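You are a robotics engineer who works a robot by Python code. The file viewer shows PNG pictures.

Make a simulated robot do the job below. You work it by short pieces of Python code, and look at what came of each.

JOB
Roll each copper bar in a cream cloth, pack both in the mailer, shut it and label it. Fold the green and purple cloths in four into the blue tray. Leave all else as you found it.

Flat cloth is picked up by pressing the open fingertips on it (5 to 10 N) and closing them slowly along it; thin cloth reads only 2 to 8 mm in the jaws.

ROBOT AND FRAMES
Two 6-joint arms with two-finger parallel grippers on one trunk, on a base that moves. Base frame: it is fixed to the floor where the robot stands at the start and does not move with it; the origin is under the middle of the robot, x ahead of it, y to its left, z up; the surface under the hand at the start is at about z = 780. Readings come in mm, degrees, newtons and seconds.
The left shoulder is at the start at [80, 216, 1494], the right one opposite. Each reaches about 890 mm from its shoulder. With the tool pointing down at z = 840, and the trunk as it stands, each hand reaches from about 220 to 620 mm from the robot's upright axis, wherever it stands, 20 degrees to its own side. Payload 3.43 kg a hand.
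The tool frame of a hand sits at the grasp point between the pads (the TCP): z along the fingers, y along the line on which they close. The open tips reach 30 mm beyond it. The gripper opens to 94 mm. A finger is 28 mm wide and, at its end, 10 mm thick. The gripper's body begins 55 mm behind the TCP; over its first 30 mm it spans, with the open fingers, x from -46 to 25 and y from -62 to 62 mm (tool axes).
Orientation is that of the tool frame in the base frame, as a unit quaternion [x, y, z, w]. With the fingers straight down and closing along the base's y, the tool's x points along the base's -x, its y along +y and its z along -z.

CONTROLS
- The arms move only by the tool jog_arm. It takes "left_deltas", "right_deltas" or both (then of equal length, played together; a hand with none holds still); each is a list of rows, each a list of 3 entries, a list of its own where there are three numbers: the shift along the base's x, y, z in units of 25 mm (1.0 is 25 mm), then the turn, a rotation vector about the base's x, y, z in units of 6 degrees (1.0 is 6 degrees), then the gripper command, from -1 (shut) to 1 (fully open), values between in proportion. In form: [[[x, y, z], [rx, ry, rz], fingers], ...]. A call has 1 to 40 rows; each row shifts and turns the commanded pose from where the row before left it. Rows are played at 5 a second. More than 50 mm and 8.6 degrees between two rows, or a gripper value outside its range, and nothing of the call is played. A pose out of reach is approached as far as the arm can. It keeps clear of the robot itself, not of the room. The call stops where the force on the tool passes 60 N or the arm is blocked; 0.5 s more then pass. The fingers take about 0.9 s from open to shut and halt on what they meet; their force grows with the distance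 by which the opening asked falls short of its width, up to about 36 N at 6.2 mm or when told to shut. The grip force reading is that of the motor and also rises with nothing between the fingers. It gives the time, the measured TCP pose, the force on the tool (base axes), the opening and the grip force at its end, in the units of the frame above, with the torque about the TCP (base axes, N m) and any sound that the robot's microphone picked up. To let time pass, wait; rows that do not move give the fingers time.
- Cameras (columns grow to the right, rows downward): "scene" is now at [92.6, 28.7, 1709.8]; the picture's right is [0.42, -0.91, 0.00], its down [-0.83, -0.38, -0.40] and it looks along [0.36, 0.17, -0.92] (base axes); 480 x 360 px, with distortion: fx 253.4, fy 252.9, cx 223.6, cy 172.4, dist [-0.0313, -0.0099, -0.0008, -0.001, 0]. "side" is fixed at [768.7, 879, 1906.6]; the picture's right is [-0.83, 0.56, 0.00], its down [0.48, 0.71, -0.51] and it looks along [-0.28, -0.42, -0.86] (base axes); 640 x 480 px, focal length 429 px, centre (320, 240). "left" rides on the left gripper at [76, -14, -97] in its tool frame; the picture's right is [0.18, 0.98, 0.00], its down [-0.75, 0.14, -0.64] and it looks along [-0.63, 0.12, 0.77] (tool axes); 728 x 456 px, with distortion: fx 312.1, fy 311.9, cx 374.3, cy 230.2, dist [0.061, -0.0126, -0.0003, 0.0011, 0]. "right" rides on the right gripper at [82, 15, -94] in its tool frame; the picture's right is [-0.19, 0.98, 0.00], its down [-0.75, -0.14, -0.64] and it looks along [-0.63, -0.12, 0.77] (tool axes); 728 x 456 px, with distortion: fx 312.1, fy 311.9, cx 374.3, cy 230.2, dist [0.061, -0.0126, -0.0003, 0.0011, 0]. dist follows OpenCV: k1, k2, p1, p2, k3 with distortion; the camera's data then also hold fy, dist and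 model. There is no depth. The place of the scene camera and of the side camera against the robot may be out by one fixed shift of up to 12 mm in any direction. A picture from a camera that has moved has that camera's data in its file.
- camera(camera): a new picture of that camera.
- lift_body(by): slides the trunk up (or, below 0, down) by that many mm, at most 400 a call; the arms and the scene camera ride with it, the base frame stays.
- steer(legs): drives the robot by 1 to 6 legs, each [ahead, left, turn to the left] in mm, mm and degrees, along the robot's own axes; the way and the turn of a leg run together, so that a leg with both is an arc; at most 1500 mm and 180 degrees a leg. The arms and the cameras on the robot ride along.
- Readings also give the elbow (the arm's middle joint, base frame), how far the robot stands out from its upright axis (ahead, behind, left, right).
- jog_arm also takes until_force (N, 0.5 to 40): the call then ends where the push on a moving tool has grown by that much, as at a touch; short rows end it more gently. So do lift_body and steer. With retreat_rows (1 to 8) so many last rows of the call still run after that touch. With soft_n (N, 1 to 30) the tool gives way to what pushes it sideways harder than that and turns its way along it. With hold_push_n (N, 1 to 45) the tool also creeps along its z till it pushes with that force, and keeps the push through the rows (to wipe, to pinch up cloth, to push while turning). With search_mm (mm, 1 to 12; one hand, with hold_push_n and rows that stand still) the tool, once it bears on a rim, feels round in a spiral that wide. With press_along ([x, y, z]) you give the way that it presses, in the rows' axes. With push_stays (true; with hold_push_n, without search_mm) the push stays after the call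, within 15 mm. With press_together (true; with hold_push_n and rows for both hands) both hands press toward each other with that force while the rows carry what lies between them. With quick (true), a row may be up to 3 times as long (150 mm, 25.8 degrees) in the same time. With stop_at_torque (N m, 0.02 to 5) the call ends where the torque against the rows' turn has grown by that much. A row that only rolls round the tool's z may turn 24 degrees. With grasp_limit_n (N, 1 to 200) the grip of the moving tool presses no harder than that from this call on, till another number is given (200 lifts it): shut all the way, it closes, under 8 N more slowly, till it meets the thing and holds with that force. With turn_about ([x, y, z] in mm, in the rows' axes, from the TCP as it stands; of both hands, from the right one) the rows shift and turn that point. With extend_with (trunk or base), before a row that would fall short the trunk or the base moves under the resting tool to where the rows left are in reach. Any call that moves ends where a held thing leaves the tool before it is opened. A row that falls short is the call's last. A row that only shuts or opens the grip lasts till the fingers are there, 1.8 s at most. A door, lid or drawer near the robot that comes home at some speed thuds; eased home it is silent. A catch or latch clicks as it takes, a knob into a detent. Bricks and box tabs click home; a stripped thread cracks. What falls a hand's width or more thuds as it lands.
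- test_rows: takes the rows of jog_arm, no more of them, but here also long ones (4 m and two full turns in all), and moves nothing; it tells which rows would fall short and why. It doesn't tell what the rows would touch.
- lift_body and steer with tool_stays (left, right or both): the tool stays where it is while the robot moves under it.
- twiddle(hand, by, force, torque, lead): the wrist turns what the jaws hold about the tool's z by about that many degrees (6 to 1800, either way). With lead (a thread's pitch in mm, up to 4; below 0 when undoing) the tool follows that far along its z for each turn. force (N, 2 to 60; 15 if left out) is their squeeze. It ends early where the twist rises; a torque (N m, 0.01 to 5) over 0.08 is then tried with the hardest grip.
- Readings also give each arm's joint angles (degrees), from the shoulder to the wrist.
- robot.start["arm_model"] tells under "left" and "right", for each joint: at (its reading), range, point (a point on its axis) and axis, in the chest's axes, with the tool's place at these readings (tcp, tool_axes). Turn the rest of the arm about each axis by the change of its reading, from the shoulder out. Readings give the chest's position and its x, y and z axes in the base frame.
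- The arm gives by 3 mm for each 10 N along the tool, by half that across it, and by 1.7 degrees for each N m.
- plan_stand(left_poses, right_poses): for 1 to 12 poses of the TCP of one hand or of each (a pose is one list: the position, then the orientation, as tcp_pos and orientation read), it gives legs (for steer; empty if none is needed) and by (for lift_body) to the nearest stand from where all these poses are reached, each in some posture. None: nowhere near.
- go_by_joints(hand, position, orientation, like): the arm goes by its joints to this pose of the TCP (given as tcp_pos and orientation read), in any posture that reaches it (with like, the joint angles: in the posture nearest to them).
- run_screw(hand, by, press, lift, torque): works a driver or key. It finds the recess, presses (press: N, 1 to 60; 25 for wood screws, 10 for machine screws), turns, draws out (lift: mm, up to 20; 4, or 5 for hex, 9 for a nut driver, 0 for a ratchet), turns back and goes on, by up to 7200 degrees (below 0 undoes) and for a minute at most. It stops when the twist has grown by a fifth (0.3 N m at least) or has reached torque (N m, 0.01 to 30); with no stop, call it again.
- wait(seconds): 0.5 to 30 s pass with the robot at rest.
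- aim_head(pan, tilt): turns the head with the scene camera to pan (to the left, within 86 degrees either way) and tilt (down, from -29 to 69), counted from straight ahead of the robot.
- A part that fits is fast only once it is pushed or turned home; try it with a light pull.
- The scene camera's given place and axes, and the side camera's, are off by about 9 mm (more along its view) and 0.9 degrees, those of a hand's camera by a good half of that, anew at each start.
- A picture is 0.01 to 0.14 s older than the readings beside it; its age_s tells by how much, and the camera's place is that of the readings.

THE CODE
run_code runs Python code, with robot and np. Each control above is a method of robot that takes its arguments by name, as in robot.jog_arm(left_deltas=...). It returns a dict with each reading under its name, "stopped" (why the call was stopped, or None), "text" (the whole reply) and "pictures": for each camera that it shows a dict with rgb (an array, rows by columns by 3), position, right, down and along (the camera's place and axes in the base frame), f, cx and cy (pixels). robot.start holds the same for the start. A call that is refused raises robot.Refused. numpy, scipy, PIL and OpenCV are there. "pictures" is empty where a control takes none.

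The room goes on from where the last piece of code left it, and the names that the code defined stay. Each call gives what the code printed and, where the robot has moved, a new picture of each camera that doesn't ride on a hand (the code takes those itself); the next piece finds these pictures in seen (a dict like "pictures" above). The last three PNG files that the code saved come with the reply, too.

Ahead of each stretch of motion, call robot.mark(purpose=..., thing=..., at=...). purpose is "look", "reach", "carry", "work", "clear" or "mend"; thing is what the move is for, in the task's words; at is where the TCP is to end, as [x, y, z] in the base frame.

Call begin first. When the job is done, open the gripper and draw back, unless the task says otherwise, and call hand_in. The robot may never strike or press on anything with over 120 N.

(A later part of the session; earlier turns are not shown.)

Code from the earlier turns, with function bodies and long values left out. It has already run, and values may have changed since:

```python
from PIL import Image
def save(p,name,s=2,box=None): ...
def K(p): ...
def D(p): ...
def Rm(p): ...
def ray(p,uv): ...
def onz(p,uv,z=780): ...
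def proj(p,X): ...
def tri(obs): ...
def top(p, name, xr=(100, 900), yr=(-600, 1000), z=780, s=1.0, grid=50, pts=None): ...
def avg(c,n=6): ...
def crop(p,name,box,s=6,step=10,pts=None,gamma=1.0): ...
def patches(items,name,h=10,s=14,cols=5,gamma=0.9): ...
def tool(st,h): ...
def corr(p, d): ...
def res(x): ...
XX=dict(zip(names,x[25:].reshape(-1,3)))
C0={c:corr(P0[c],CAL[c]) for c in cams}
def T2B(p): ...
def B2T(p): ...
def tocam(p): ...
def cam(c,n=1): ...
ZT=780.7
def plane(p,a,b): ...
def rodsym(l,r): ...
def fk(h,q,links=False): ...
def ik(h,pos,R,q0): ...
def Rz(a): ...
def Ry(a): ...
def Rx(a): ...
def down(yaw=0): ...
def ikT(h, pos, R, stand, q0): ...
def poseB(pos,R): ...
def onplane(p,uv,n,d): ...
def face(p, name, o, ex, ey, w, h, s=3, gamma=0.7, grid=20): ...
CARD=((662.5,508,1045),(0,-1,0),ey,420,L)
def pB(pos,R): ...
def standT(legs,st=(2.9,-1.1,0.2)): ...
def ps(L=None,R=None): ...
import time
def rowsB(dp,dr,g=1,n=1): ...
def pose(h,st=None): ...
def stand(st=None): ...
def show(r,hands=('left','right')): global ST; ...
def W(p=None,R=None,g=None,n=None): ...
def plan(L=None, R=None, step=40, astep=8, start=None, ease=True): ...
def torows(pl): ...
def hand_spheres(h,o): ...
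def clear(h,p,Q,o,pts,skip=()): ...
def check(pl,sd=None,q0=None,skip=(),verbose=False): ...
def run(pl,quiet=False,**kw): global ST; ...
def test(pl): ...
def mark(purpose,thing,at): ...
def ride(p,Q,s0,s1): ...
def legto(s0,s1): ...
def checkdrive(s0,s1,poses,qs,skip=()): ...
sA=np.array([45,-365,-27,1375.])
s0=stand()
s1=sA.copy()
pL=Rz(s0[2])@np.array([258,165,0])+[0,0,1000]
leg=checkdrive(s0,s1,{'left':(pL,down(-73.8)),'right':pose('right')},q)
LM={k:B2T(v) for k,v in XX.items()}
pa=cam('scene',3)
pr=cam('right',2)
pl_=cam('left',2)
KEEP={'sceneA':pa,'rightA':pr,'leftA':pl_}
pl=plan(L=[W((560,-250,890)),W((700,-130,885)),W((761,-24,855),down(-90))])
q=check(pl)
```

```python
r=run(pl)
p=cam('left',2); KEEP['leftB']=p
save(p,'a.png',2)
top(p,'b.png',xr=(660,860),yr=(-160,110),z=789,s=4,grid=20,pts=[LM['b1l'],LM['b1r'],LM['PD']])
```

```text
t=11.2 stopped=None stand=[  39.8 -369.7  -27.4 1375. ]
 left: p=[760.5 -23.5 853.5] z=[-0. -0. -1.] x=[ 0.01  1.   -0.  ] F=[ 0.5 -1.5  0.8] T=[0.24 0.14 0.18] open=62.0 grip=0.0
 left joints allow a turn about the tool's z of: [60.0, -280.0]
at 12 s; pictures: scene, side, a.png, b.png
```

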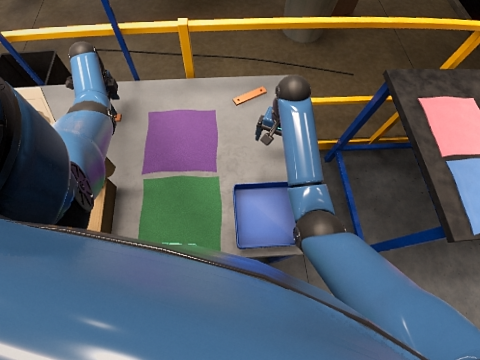

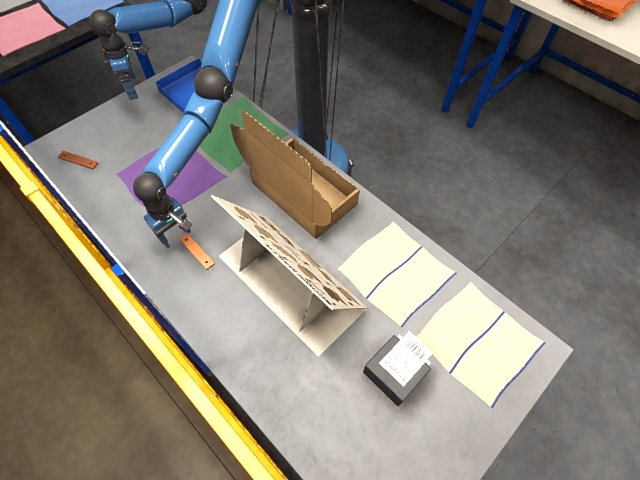

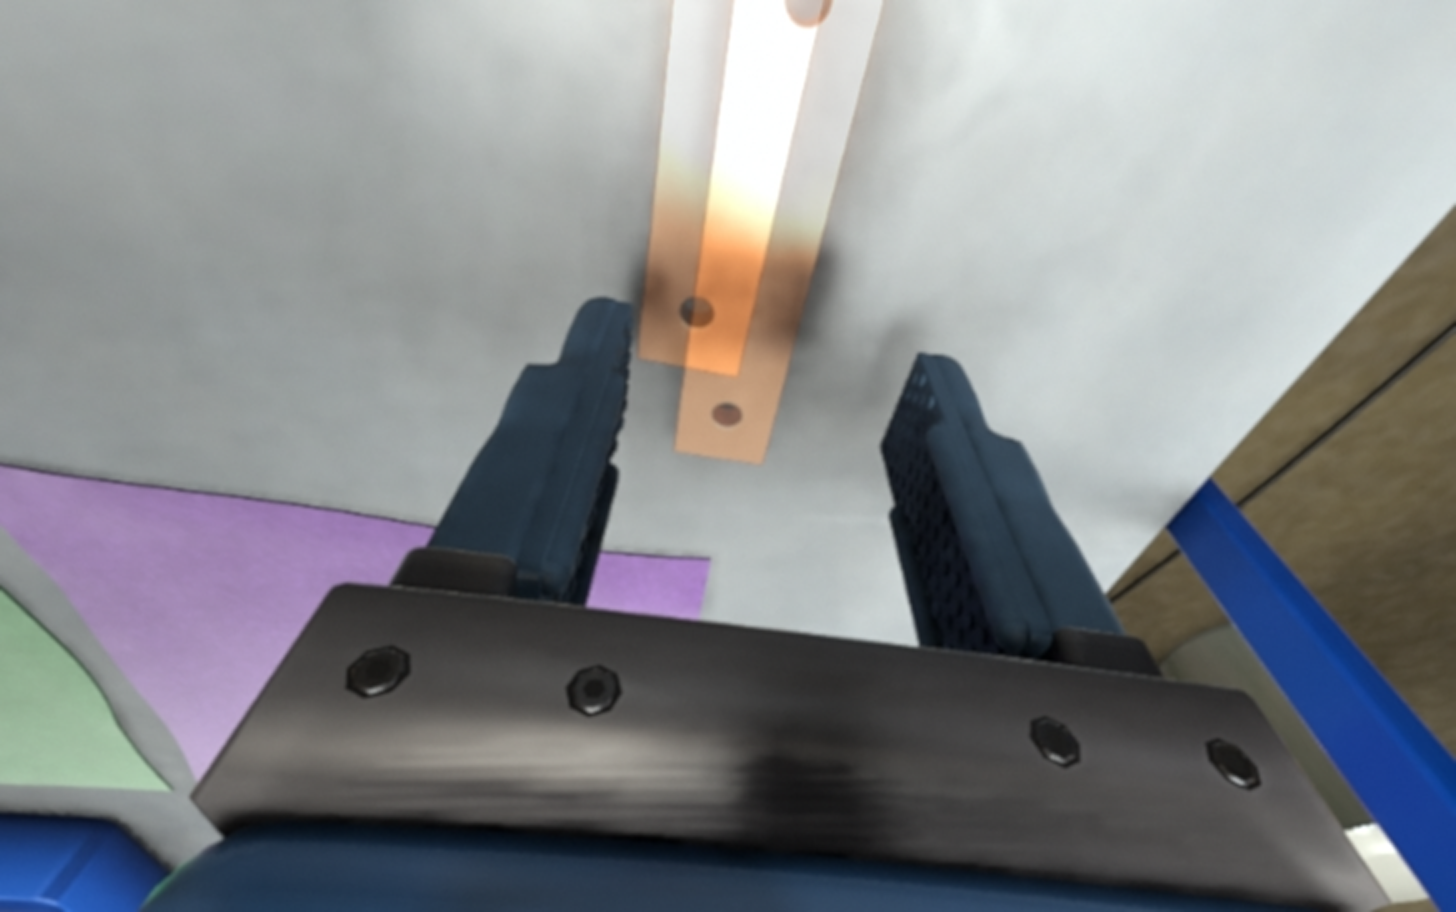

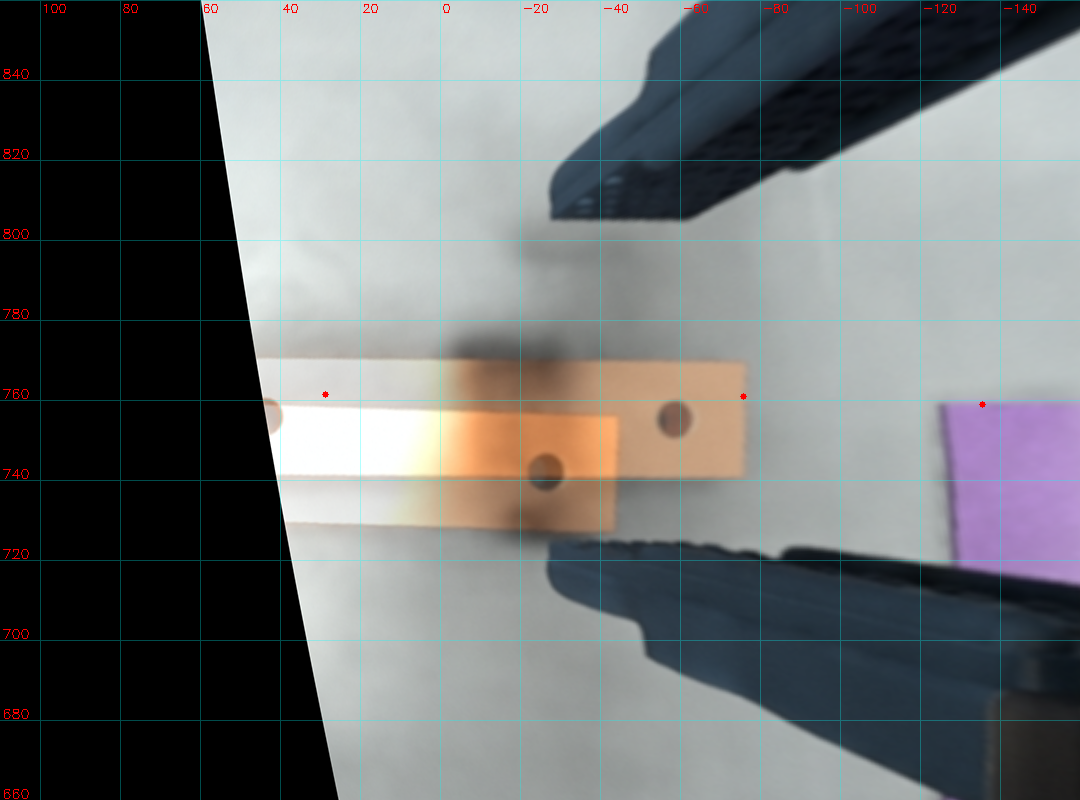

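```python
p=cam('left',1); s_=cam('side',3); KEEP['leftB']=p
save(p,'a.png',2)
a=top(p,None,xr=(660,860),yr=(-160,140),z=789,s=3,grid=20,pts=[LM['b1l'],LM['b1r'],LM['PD']])
b=top(s_,None,xr=(660,860),yr=(-160,140),z=789,s=3,grid=20,pts=[LM['b1l'],LM['b1r'],LM['PD']])
Image.fromarray(np.hstack([a,b])).save('b.png')
top(s_,'c.png',xr=(100,1000),yr=(-800,1000),z=781,s=1,pts=[LM[k] for k in LM if LM[k][2]<800])
```

```text
at 12 s; pictures: a.png, b.png, c.png
```

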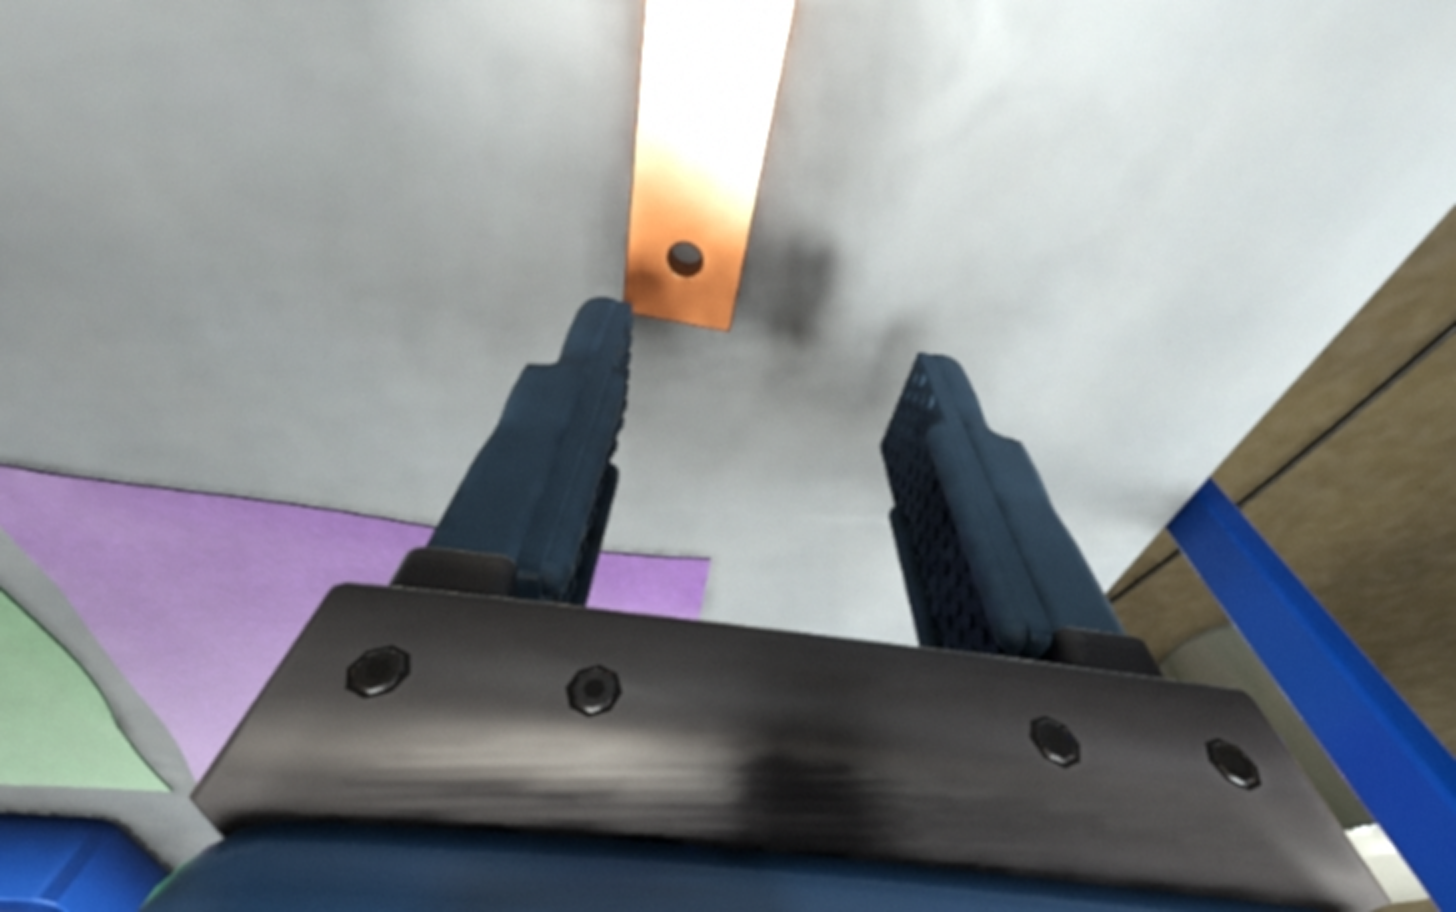

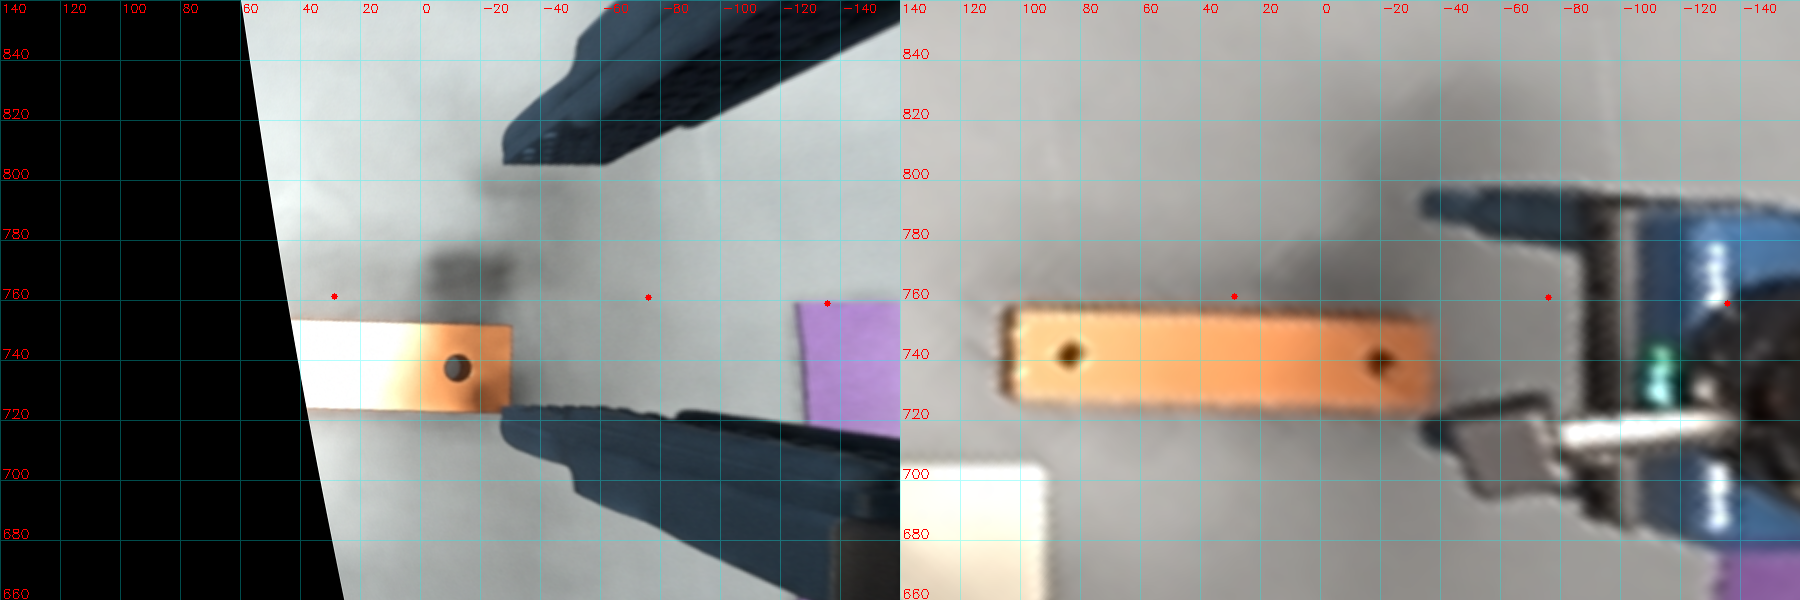

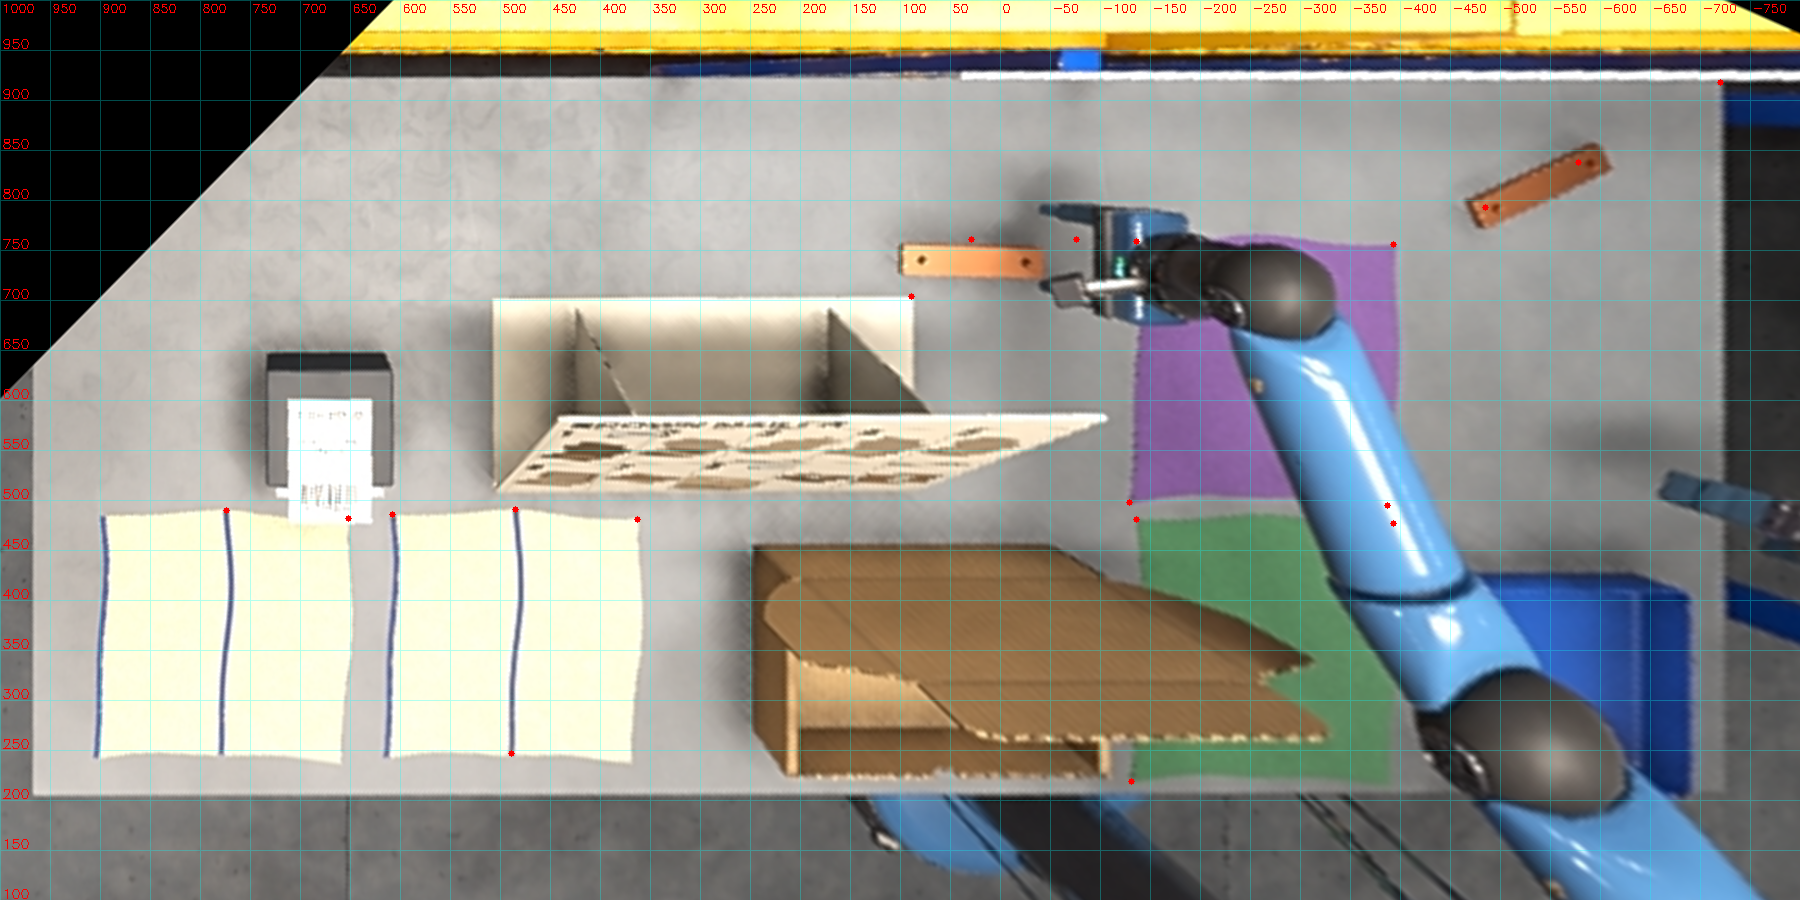

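```python
print(onz(p,[(342.5,129),(365,165),(312.5,156)],788), onz(p,[(322,0),(398,0)],788))
for lean in (0,8,14):
    Q=Rz(-1.4)@Rx(lean)@down(-90)
    tip=np.array([739,36,ZT+1+14*np.sin(np.radians(lean))]); g1=tip-30*Q[:,2]
    pl=plan(L=[W(g1+[0,0,25],Q),W(g1)]); print(lean,g1); check(pl)
    pl2=plan(L=[W(g1+[0,0,35]),W((720,-110,875)),W((570,-250,885)),W((380,-300,880))],start={'left':(g1,Q,0)}); check(pl2)
```

```text
[[737.57 -12.67 788.  ]
 [752.13 -30.77 788.  ]
 [723.06 -30.62 788.  ]] [[723.98  37.73 788.  ]
 [753.87  43.08 788.  ]]
0 [739.   36.  811.7]
rows 5 clear {'left': (11, 'lid', 'fore', 3), 'right': (101, 'tray', 'finger', 0)} ik err {'left': 2.1, 'right': 0} jump {'left': 11, 'right': 0} hands apart (296, 0) q end {'left': [53.0, 53.0, 0.0, 12.0, -0.0, -65.0, -117.0]}
rows 17 clear {'left': (10, 'lid', 'fore', 2), 'right': (101, 'tray', 'finger', 0)} ik err {'left': 2.1, 'right': 0} jump {'left': 17, 'right': 0} hands apart (157, 15) q end {'left': [1.0, -26.0, 0.0, 132.0, 0.0, -106.0, -65.0]}
8 [738.9   31.83 813.36]
rows 5 clear {'left': (21, 'lid', 'fore', 3), 'right': (101, 'tray', 'finger', 0)} ik err {'left': 0, 'right': 0} jump {'left': 6, 'right': 0} hands apart (296, 0) q end {'left': [50.0, 43.0, 0.0, 31.0, -8.0, -71.0, -112.0]}
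rows 17 clear {'left': (21, 'lid', 'fore', 1), 'right': (101, 'tray', 'finger', 0)} ik err {'left': 0, 'right': 0} jump {'left': 9, 'right': 0} hands apart (141, 15) q end {'left': [-6.0, -24.0, 0.0, 130.0, -7.0, -111.0, -60.0]}
14 [738.82  28.74 814.2 ]
rows 5 clear {'left': (29, 'lid', 'fore', 2), 'right': (101, 'tray', 'finger', 0)} ik err {'left': 0, 'right': 0} jump {'left': 5, 'right': 0} hands apart (296, 0) q end {'left': [48.0, 40.0, 0.0, 37.0, -14.0, -72.0, -108.0]}
rows 17 clear {'left': (23, 'wings', 'fore', 3), 'right': (101, 'tray', 'finger', 0)} ik err {'left': 0, 'right': 0} jump {'left': 8, 'right': 0} hands apart (122, 15) q end {'left': [-11.0, -22.0, 0.0, 128.0, -12.0, -114.0, -57.0]}
at 12 s; pictures: none, as the robot has not moved
```

```python
Q=Rz(-1.4)@Rx(12)@down(-90)
tip=np.array([738.5,37,ZT+14*np.sin(np.radians(12))]); g1=tip-30*Q[:,2]
mark('reach','copper bar',g1)
r=run(plan(L=[W(g1+[0,-12,28],Q),W(g1+[0,0,7])]))
p=cam('left'); save(p,'a.png',2)
print(onz(p,[(364,228)],788))
top(p,'b.png',xr=(660,820),yr=(-60,130),z=788,s=4,grid=20)
```

```text
t=13.1 stopped=None stand=[  39.7 -369.8  -27.4 1375. ]
 left: p=[738.6  30.6 820.5] z=[ 0.01  0.21 -0.98] x=[0.02 0.98 0.21] F=[0.5 0.2 1.7] T=[-0.07  0.12  0.12] open=62.0 grip=0.0
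 left joints allow a turn about the tool's z of: [60.0, -280.0]
[733.16  15.78 788.  ]
at 13 s; pictures: scene, side, a.png, b.png
```

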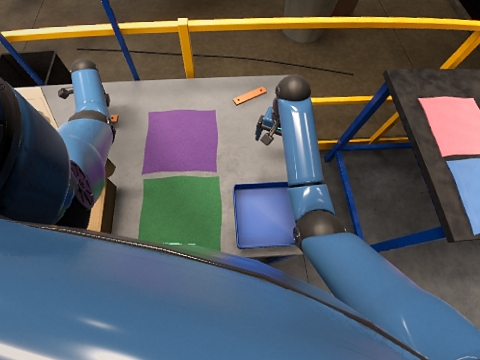

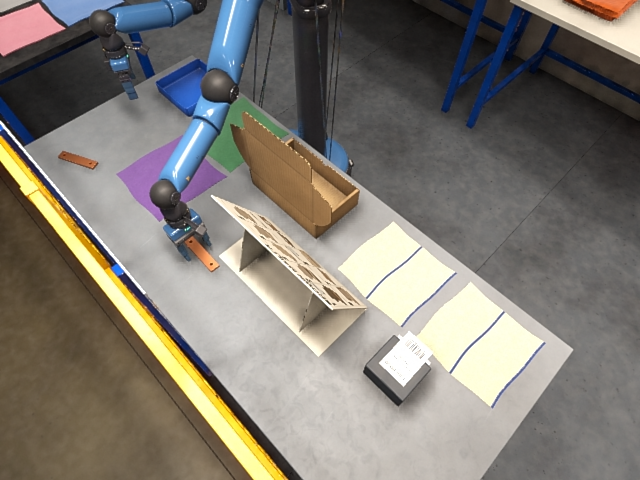

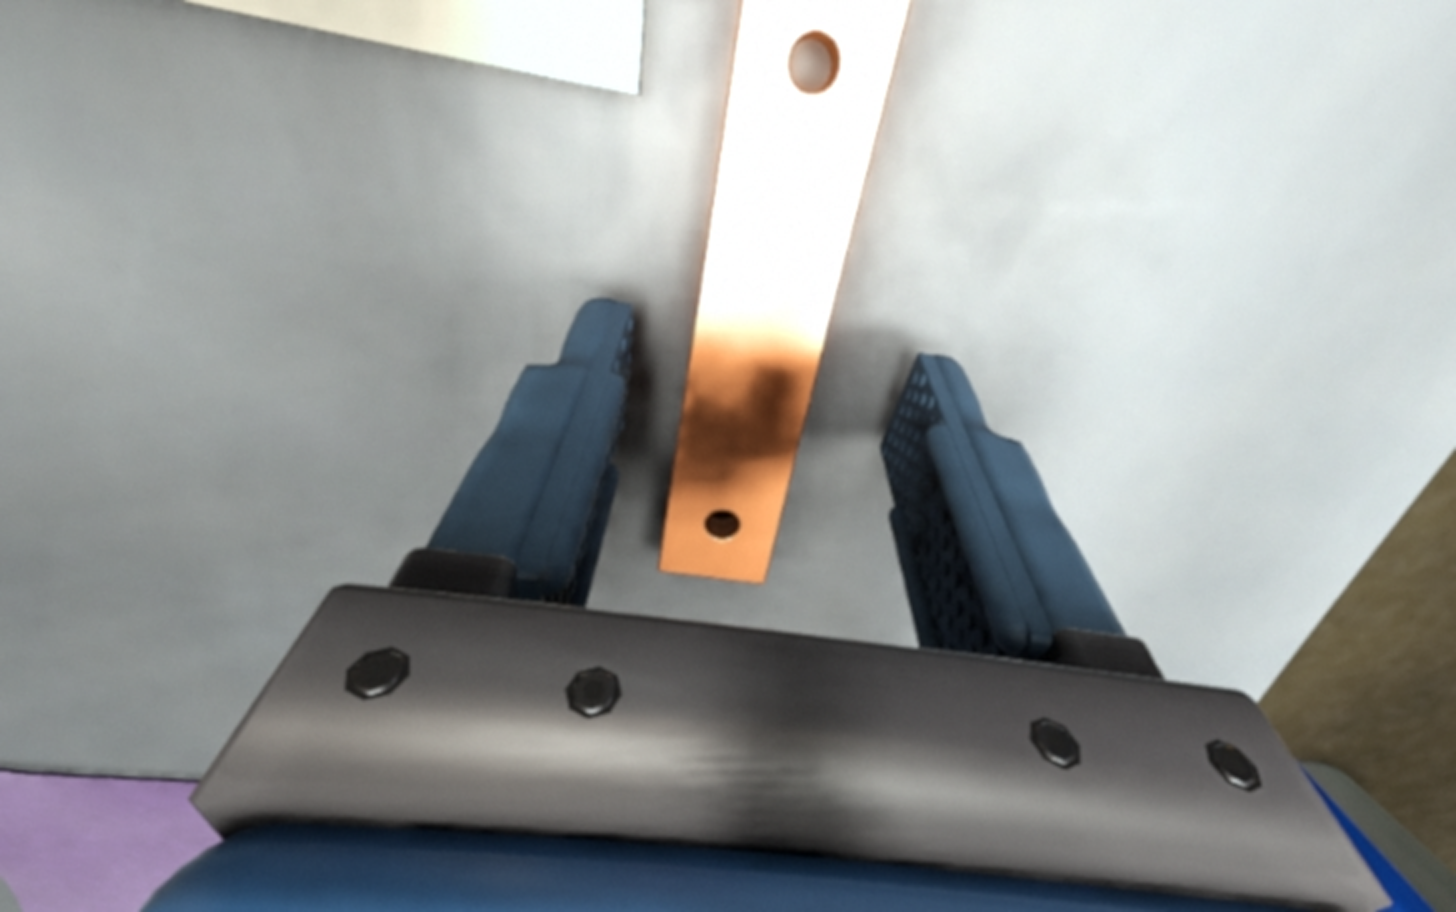

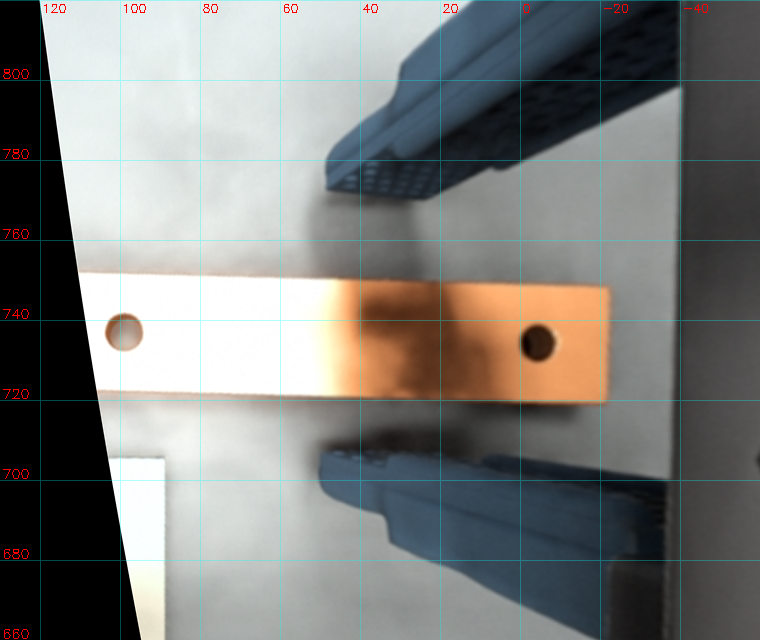

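```python
p=cam('left'); h_=onz(p,[(406.8,31),(360.8,261.5)],788); print(h_)
crop(p,'a.png',(330,10,440,300),s=3,pts=[(406.8,31),(360.8,261.5)])
Q=Rz(-1.4)@Rx(13)@down(-90)
tip=np.array([735.8,46.5,ZT+14*np.sin(np.radians(13))]); g1=tip-30*Q[:,2]
pl=plan(L=[W(g1+[0,0,2],Q),W(g1+[0,0,-5])],step=3,ease=False); check(pl)
```

```text
[[737.12  99.13 788.  ]
 [734.34  -4.2  788.  ]]
rows 7 clear {'left': (25, 'lid', 'fore', 4), 'right': (101, 'tray', 'finger', 0)} ik err {'left': 0, 'right': 0} jump {'left': 2, 'right': 0} hands apart (296, 0) q end {'left': [49.0, 42.0, 0.0, 32.0, -13.0, -69.0, -109.0]}
at 13 s; pictures: a.png
```

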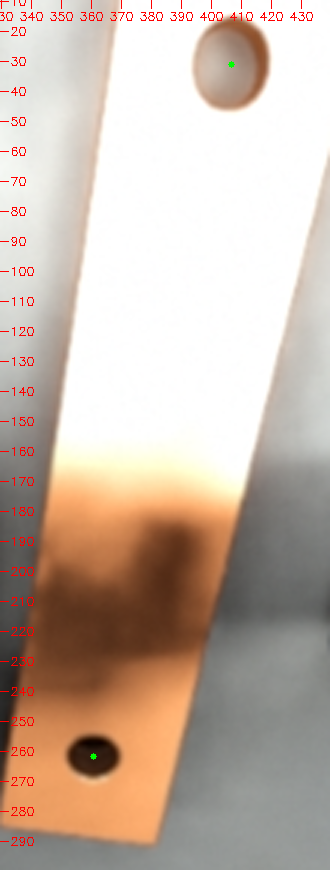

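```python
r=run(pl,until_force=6)
touch1=pose('left')[0].copy()
if r['stopped']:
    r=run(plan(L=[W(touch1+[0,0,1.2],g=40,n=1),W(g=0,n=1),W(n=1)],ease=False))
    p=cam('left'); save(p,'a.png',1.5)
```

```text
t=15.1 stopped=stopped in row 7 (left hand): the force on the tool changed by as much as was asked; the commanded pose now lies on the row's line, as far along as the tool got stand=[  39.7 -369.9  -27.4 1374.9]
 left: p=[736.5  39.2 812.6] z=[ 0.    0.23 -0.97] x=[0.02 0.97 0.23] F=[ 1.  -2.5  1.1] T=[ 0.38 -0.1   0.1 ] open=62.2 grip=0.6
 left joints allow a turn about the tool's z of: [60.0, -280.0]
 stopped in row 7 (left hand): the force on the tool changed by as much as was asked; the commanded pose now lies on the row's line, as far along as the tool got
t=16.8 stopped=None stand=[  40.1 -369.6  -27.4 1374.9]
 left: p=[735.4  39.6 813.3] z=[ 0.    0.23 -0.97] x=[0.02 0.97 0.23] F=[-1.3 -2.4 -1.9] T=[ 0.35 -0.16 -0.07] open=29.5 grip=36.1
 left_mean force: [-0.27, -2.21, -1.49]
 right_mean force: [-0.43, 0.24, -0.05]
 left joints allow a turn about the tool's z of: [60.0, -280.0]
at 17 s; pictures: scene, side, a.png
```

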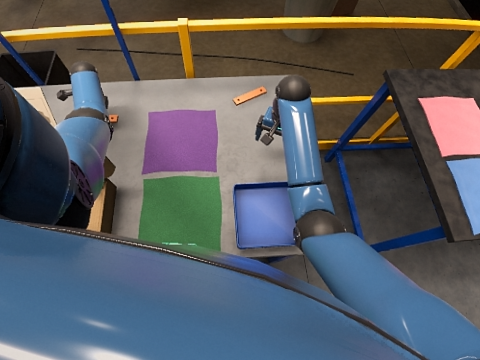

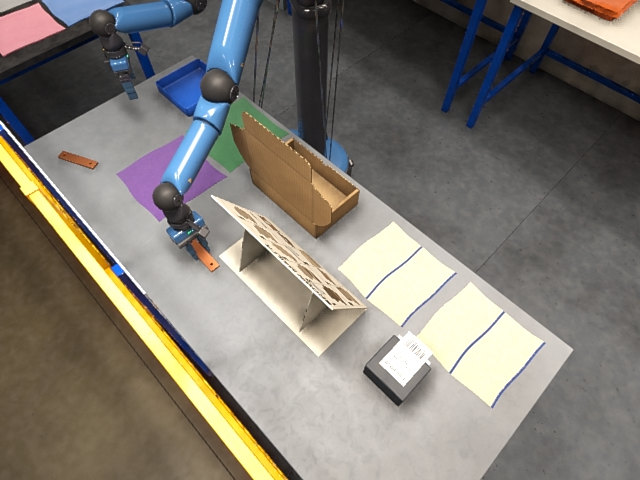

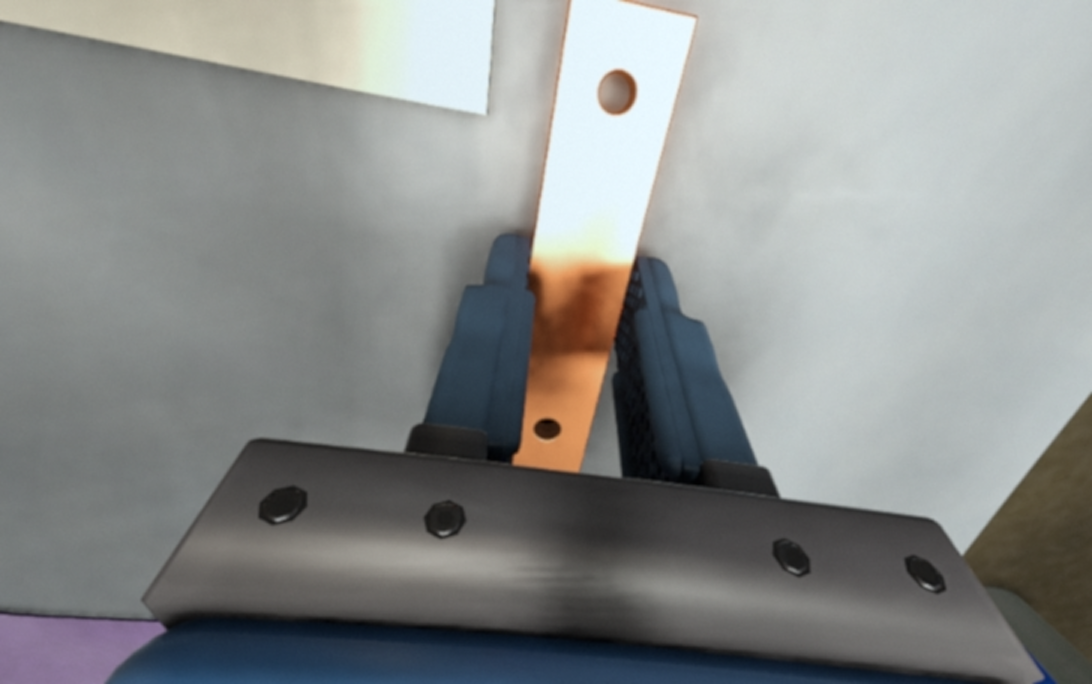

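```python
ZT=780.2
BAR1=(pose('left')[0].copy(),pose('left')[1].copy())
sd=stand(); sB=np.array([55,-345,25,sd[3]])
pc=Rz(sd[2])@np.array([315,130,0])+[sd[0],sd[1],915]
Qc=Rz(sd[2])@Ry(-12)@Rx(13)@down(-90)
Q2=Rz(25.5)@Rx(-15)@down(90)
g=pose('left')[0]
pl=plan(L=[W(g+[0,-6,35],n=2),W((720,-110,875)),W((570,-250,895)),W(pc,Qc)],R=[W((540,-570,925),down(-10)),W((560,-568,915),down(25),g=80),W((585,-564,905),down(65),g=70),W((615,-560,890),Q2,62)])
q=check(pl); test(pl)
checkdrive(sd,sB,{'left':(pc,Qc)},q)
pcB,QcB=ride(pc,Qc,sd,sB); print(pcB)
g2=np.array([815.4,-531.8,ZT+1+3.6])-30*Q2[:,2]
pl2=plan(R=[W(g2+[-25,10,45]),W(g2)],L=[W()],start={'right':(np.array([615,-560,890.]),Q2,62),'left':(pcB,QcB,0)}); check(pl2,sB,q,verbose=False)
```

```text
rows 21 clear {'left': (20, 'wings', 'fore', 5), 'right': (101, 'tray', 'finger', 0)} ik err {'left': 0, 'right': 0} jump {'left': 8, 'right': 7} hands apart (45, 21) q end {'left': [-34.0, -17.0, 0.0, 131.0, -19.0, -110.0, -61.0], 'right': [-36.0, 42.0, 0.0, 47.0, -14.0, -85.0, -106.0]}
every row is in reach
leg [14.9 25.7 52.4] {'left': (38, 'boxR', 'finger', np.float64(1.0))}
[285.55 -94.06 915.  ]
rows 8 clear {'left': (38, 'boxR', 'finger', 0), 'right': (75, 'table', 'hand', 8)} ik err {'left': 0, 'right': 0} jump {'left': 0, 'right': 14} hands apart (260, 2) q end {'left': [-34.0, -17.0, 0.0, 131.0, -19.0, -110.0, -61.0], 'right': [22.0, 44.0, 0.0, 29.0, -15.0, -68.0, -107.0]}
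at 17 s; pictures: scene, side
```

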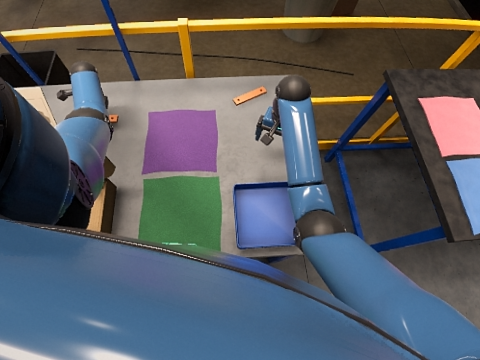

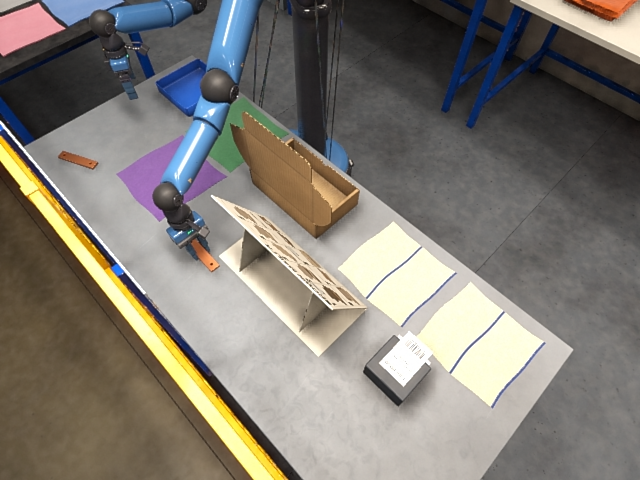

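```python
s_=cam('side',3)
# cables from the first picture: planes in the robot's frame
for l in [((311.6,145),(336.8,5)),((315.6,145),(353.5,8))]:
    n,d=plane(C0['side'],*l); print(n,d,[ (y,round((d-n[1]*y-n[2]*760)/n[0])) for y in (-120,-150,-180)])
sd=stand()
anch=[(130,-179,300),(130,179,300),(-146,167,300),(-146,-167,300)]
crop(s_,'a.png',(220,0,380,190),s=6,gamma=.7,pts=proj(s_,np.array(anch)@Rz(sd[2]).T+[sd[0],sd[1],0]))
```

```text
[-0.75  0.65 -0.13] -251.25115627237773 [(-120, 99), (-150, 73), (-180, 47)]
[-0.69  0.7  -0.18] -268.6664645549907 [(-120, 64), (-150, 34), (-180, 4)]
at 17 s; pictures: a.png
```

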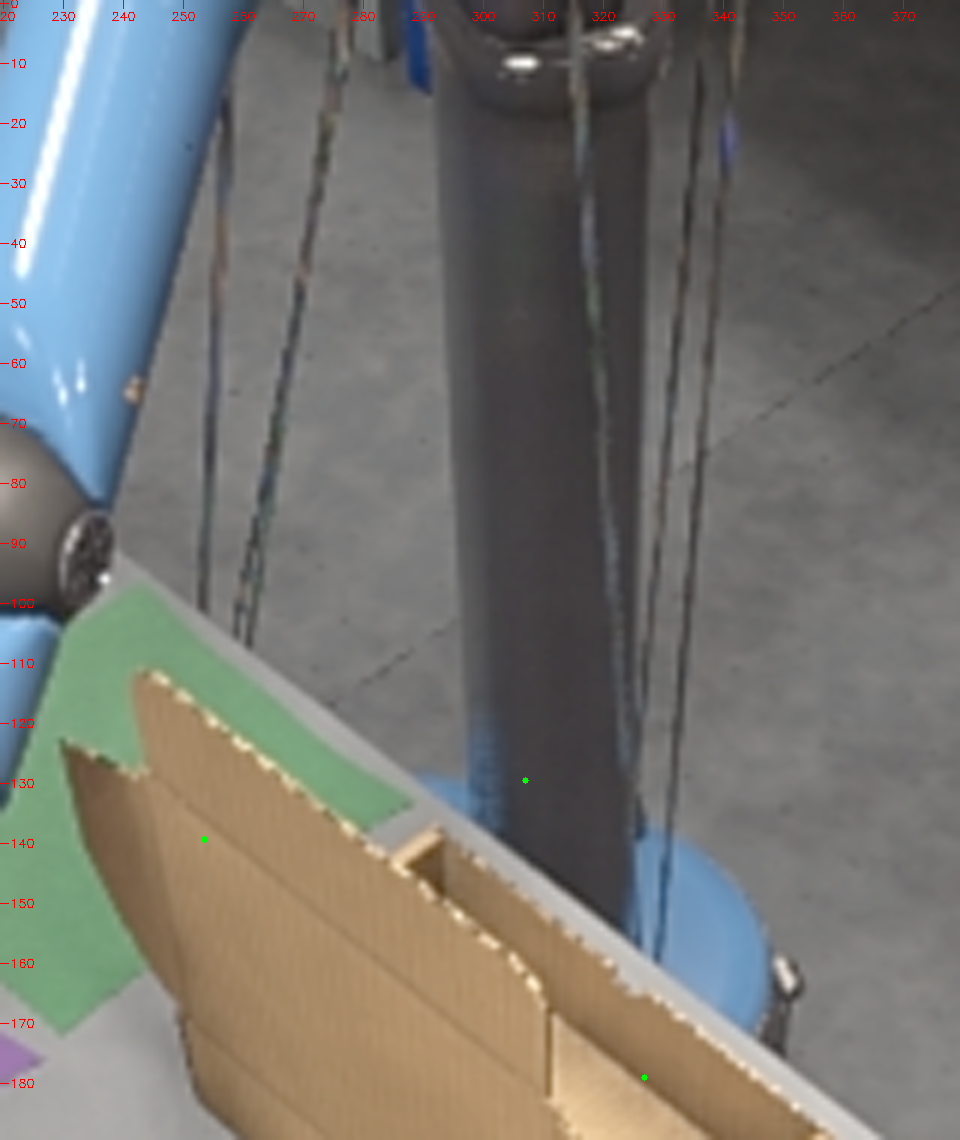

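```python
mark('carry','copper bar',pc)
r=run(pl)
assert r['left_opening']>25 and not r['stopped']
sB=np.array([52,-345,25,sd[3]])
mark('reach','copper bar',g2)
r=show(robot.steer(legs=[legto(stand(),sB)],tool_stays='right'))
pr=cam('right'); save(pr,'a.png',1.5)
```

```text
t=21.7 stopped=None stand=[  40.  -369.9  -27.4 1375. ]
 left: p=[ 379.2 -399.   916.5] z=[ 0.28  0.1  -0.95] x=[0.41 0.89 0.21] F=[-1.3 -0.9 -3.3] T=[ 0.22 -0.14 -0.09] open=29.5 grip=36.1
 right: p=[ 615.2 -560.7  890. ] z=[ 0.11 -0.24 -0.97] x=[ 0.41 -0.87  0.26] F=[ 2.7  0.1 -2.1] T=[-0.2   0.01  0.02] open=62.0 grip=0.0
 left joints allow a turn about the tool's z of: [110.0, -230.0]
 right joints allow a turn about the tool's z of: [270.0, -60.0]
t=29.6 stopped=None stand=[  51.8 -345.7   24.8 1375. ]
 left: p=[283.  -95.1 916.6] z=[ 0.1   0.29 -0.95] x=[-0.45  0.87  0.22] F=[-1.4 -1.8 -4.3] T=[ 0.21 -0.1  -0.13] open=29.5 grip=36.2
 right: p=[ 614.1 -563.6  890.3] z=[ 0.11 -0.23 -0.97] x=[ 0.41 -0.87  0.25] F=[ 1.6  2.1 -1.3] T=[-0.21  0.16 -0.05] open=62.0 grip=0.0
at 30 s; pictures: scene, side, a.png
```

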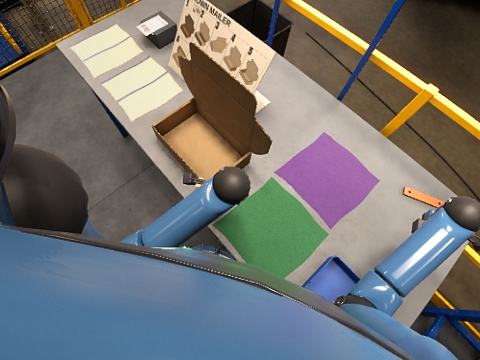

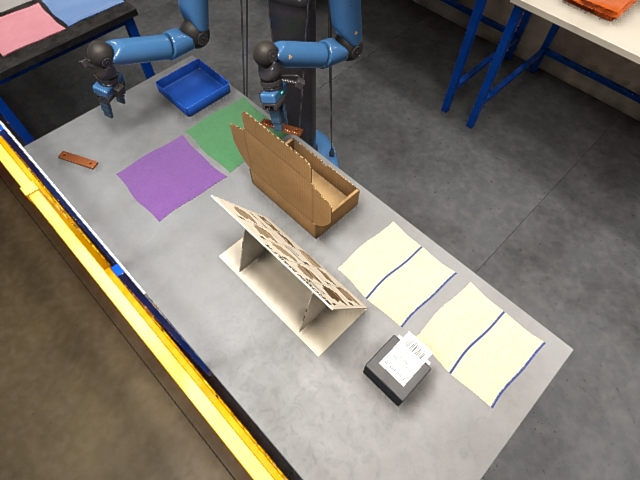

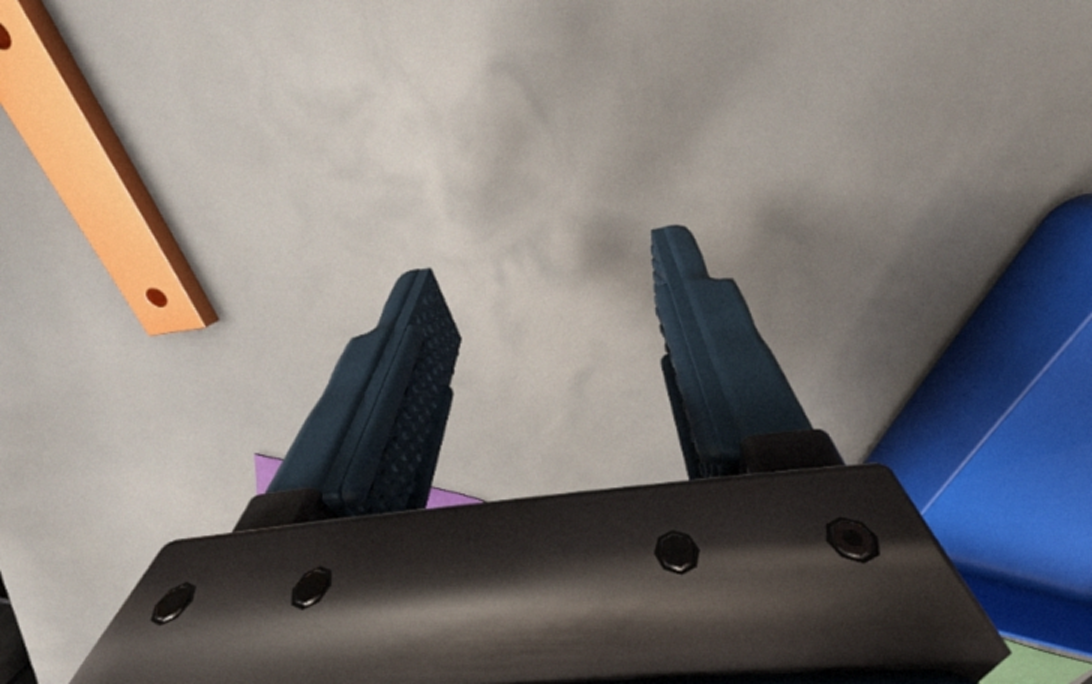

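```python
print(onz(pr,[(104,198),(0.5,24)],788), onz(cam('scene'),[(127,137)],0))
KEEP['rightB']=pr; KEEP['sceneB']=cam('scene',3)
g2=np.array([815,-531.5,ZT+3.6])-30*Q2[:,2]
pl=plan(R=[W(g2+[-35,-3,48]),W(g2+[0,0,16],Q2)]); check(pl); test(pl)
r=run(pl)
time.sleep(0.6)
pr=cam('right'); save(pr,'a.png',1.5)
top(pr,'b.png',xr=(720,920),yr=(-640,-420),z=788,s=4,grid=20,pts=[LM['b2l'],LM['b2r']])
```

```text
[[ 791.67 -489.39  788.  ]
 [ 834.18 -582.77  788.  ]] [239.15 901.09   0.  ]
rows 8 clear {'left': (40, 'boxR', 'finger', 0), 'right': (90, 'table', 'hand', 8)} ik err {'left': 0, 'right': 0} jump {'left': 0, 'right': 14} hands apart (263, 2) q end {'right': [22.0, 43.0, 0.0, 34.0, -15.0, -72.0, -108.0]}
every row is in reach
t=31.6 stopped=None stand=[  51.8 -344.9   24.8 1375. ]
 right: p=[ 811.9 -524.3  829.2] z=[ 0.11 -0.23 -0.97] x=[ 0.41 -0.87  0.26] F=[ 0.3  1.7 -1.1] T=[-0.1  -0.08 -0.09] open=62.0 grip=0.1
 right joints allow a turn about the tool's z of: [280.0, -60.0]
at 32 s; pictures: scene, side, a.png, b.png
```

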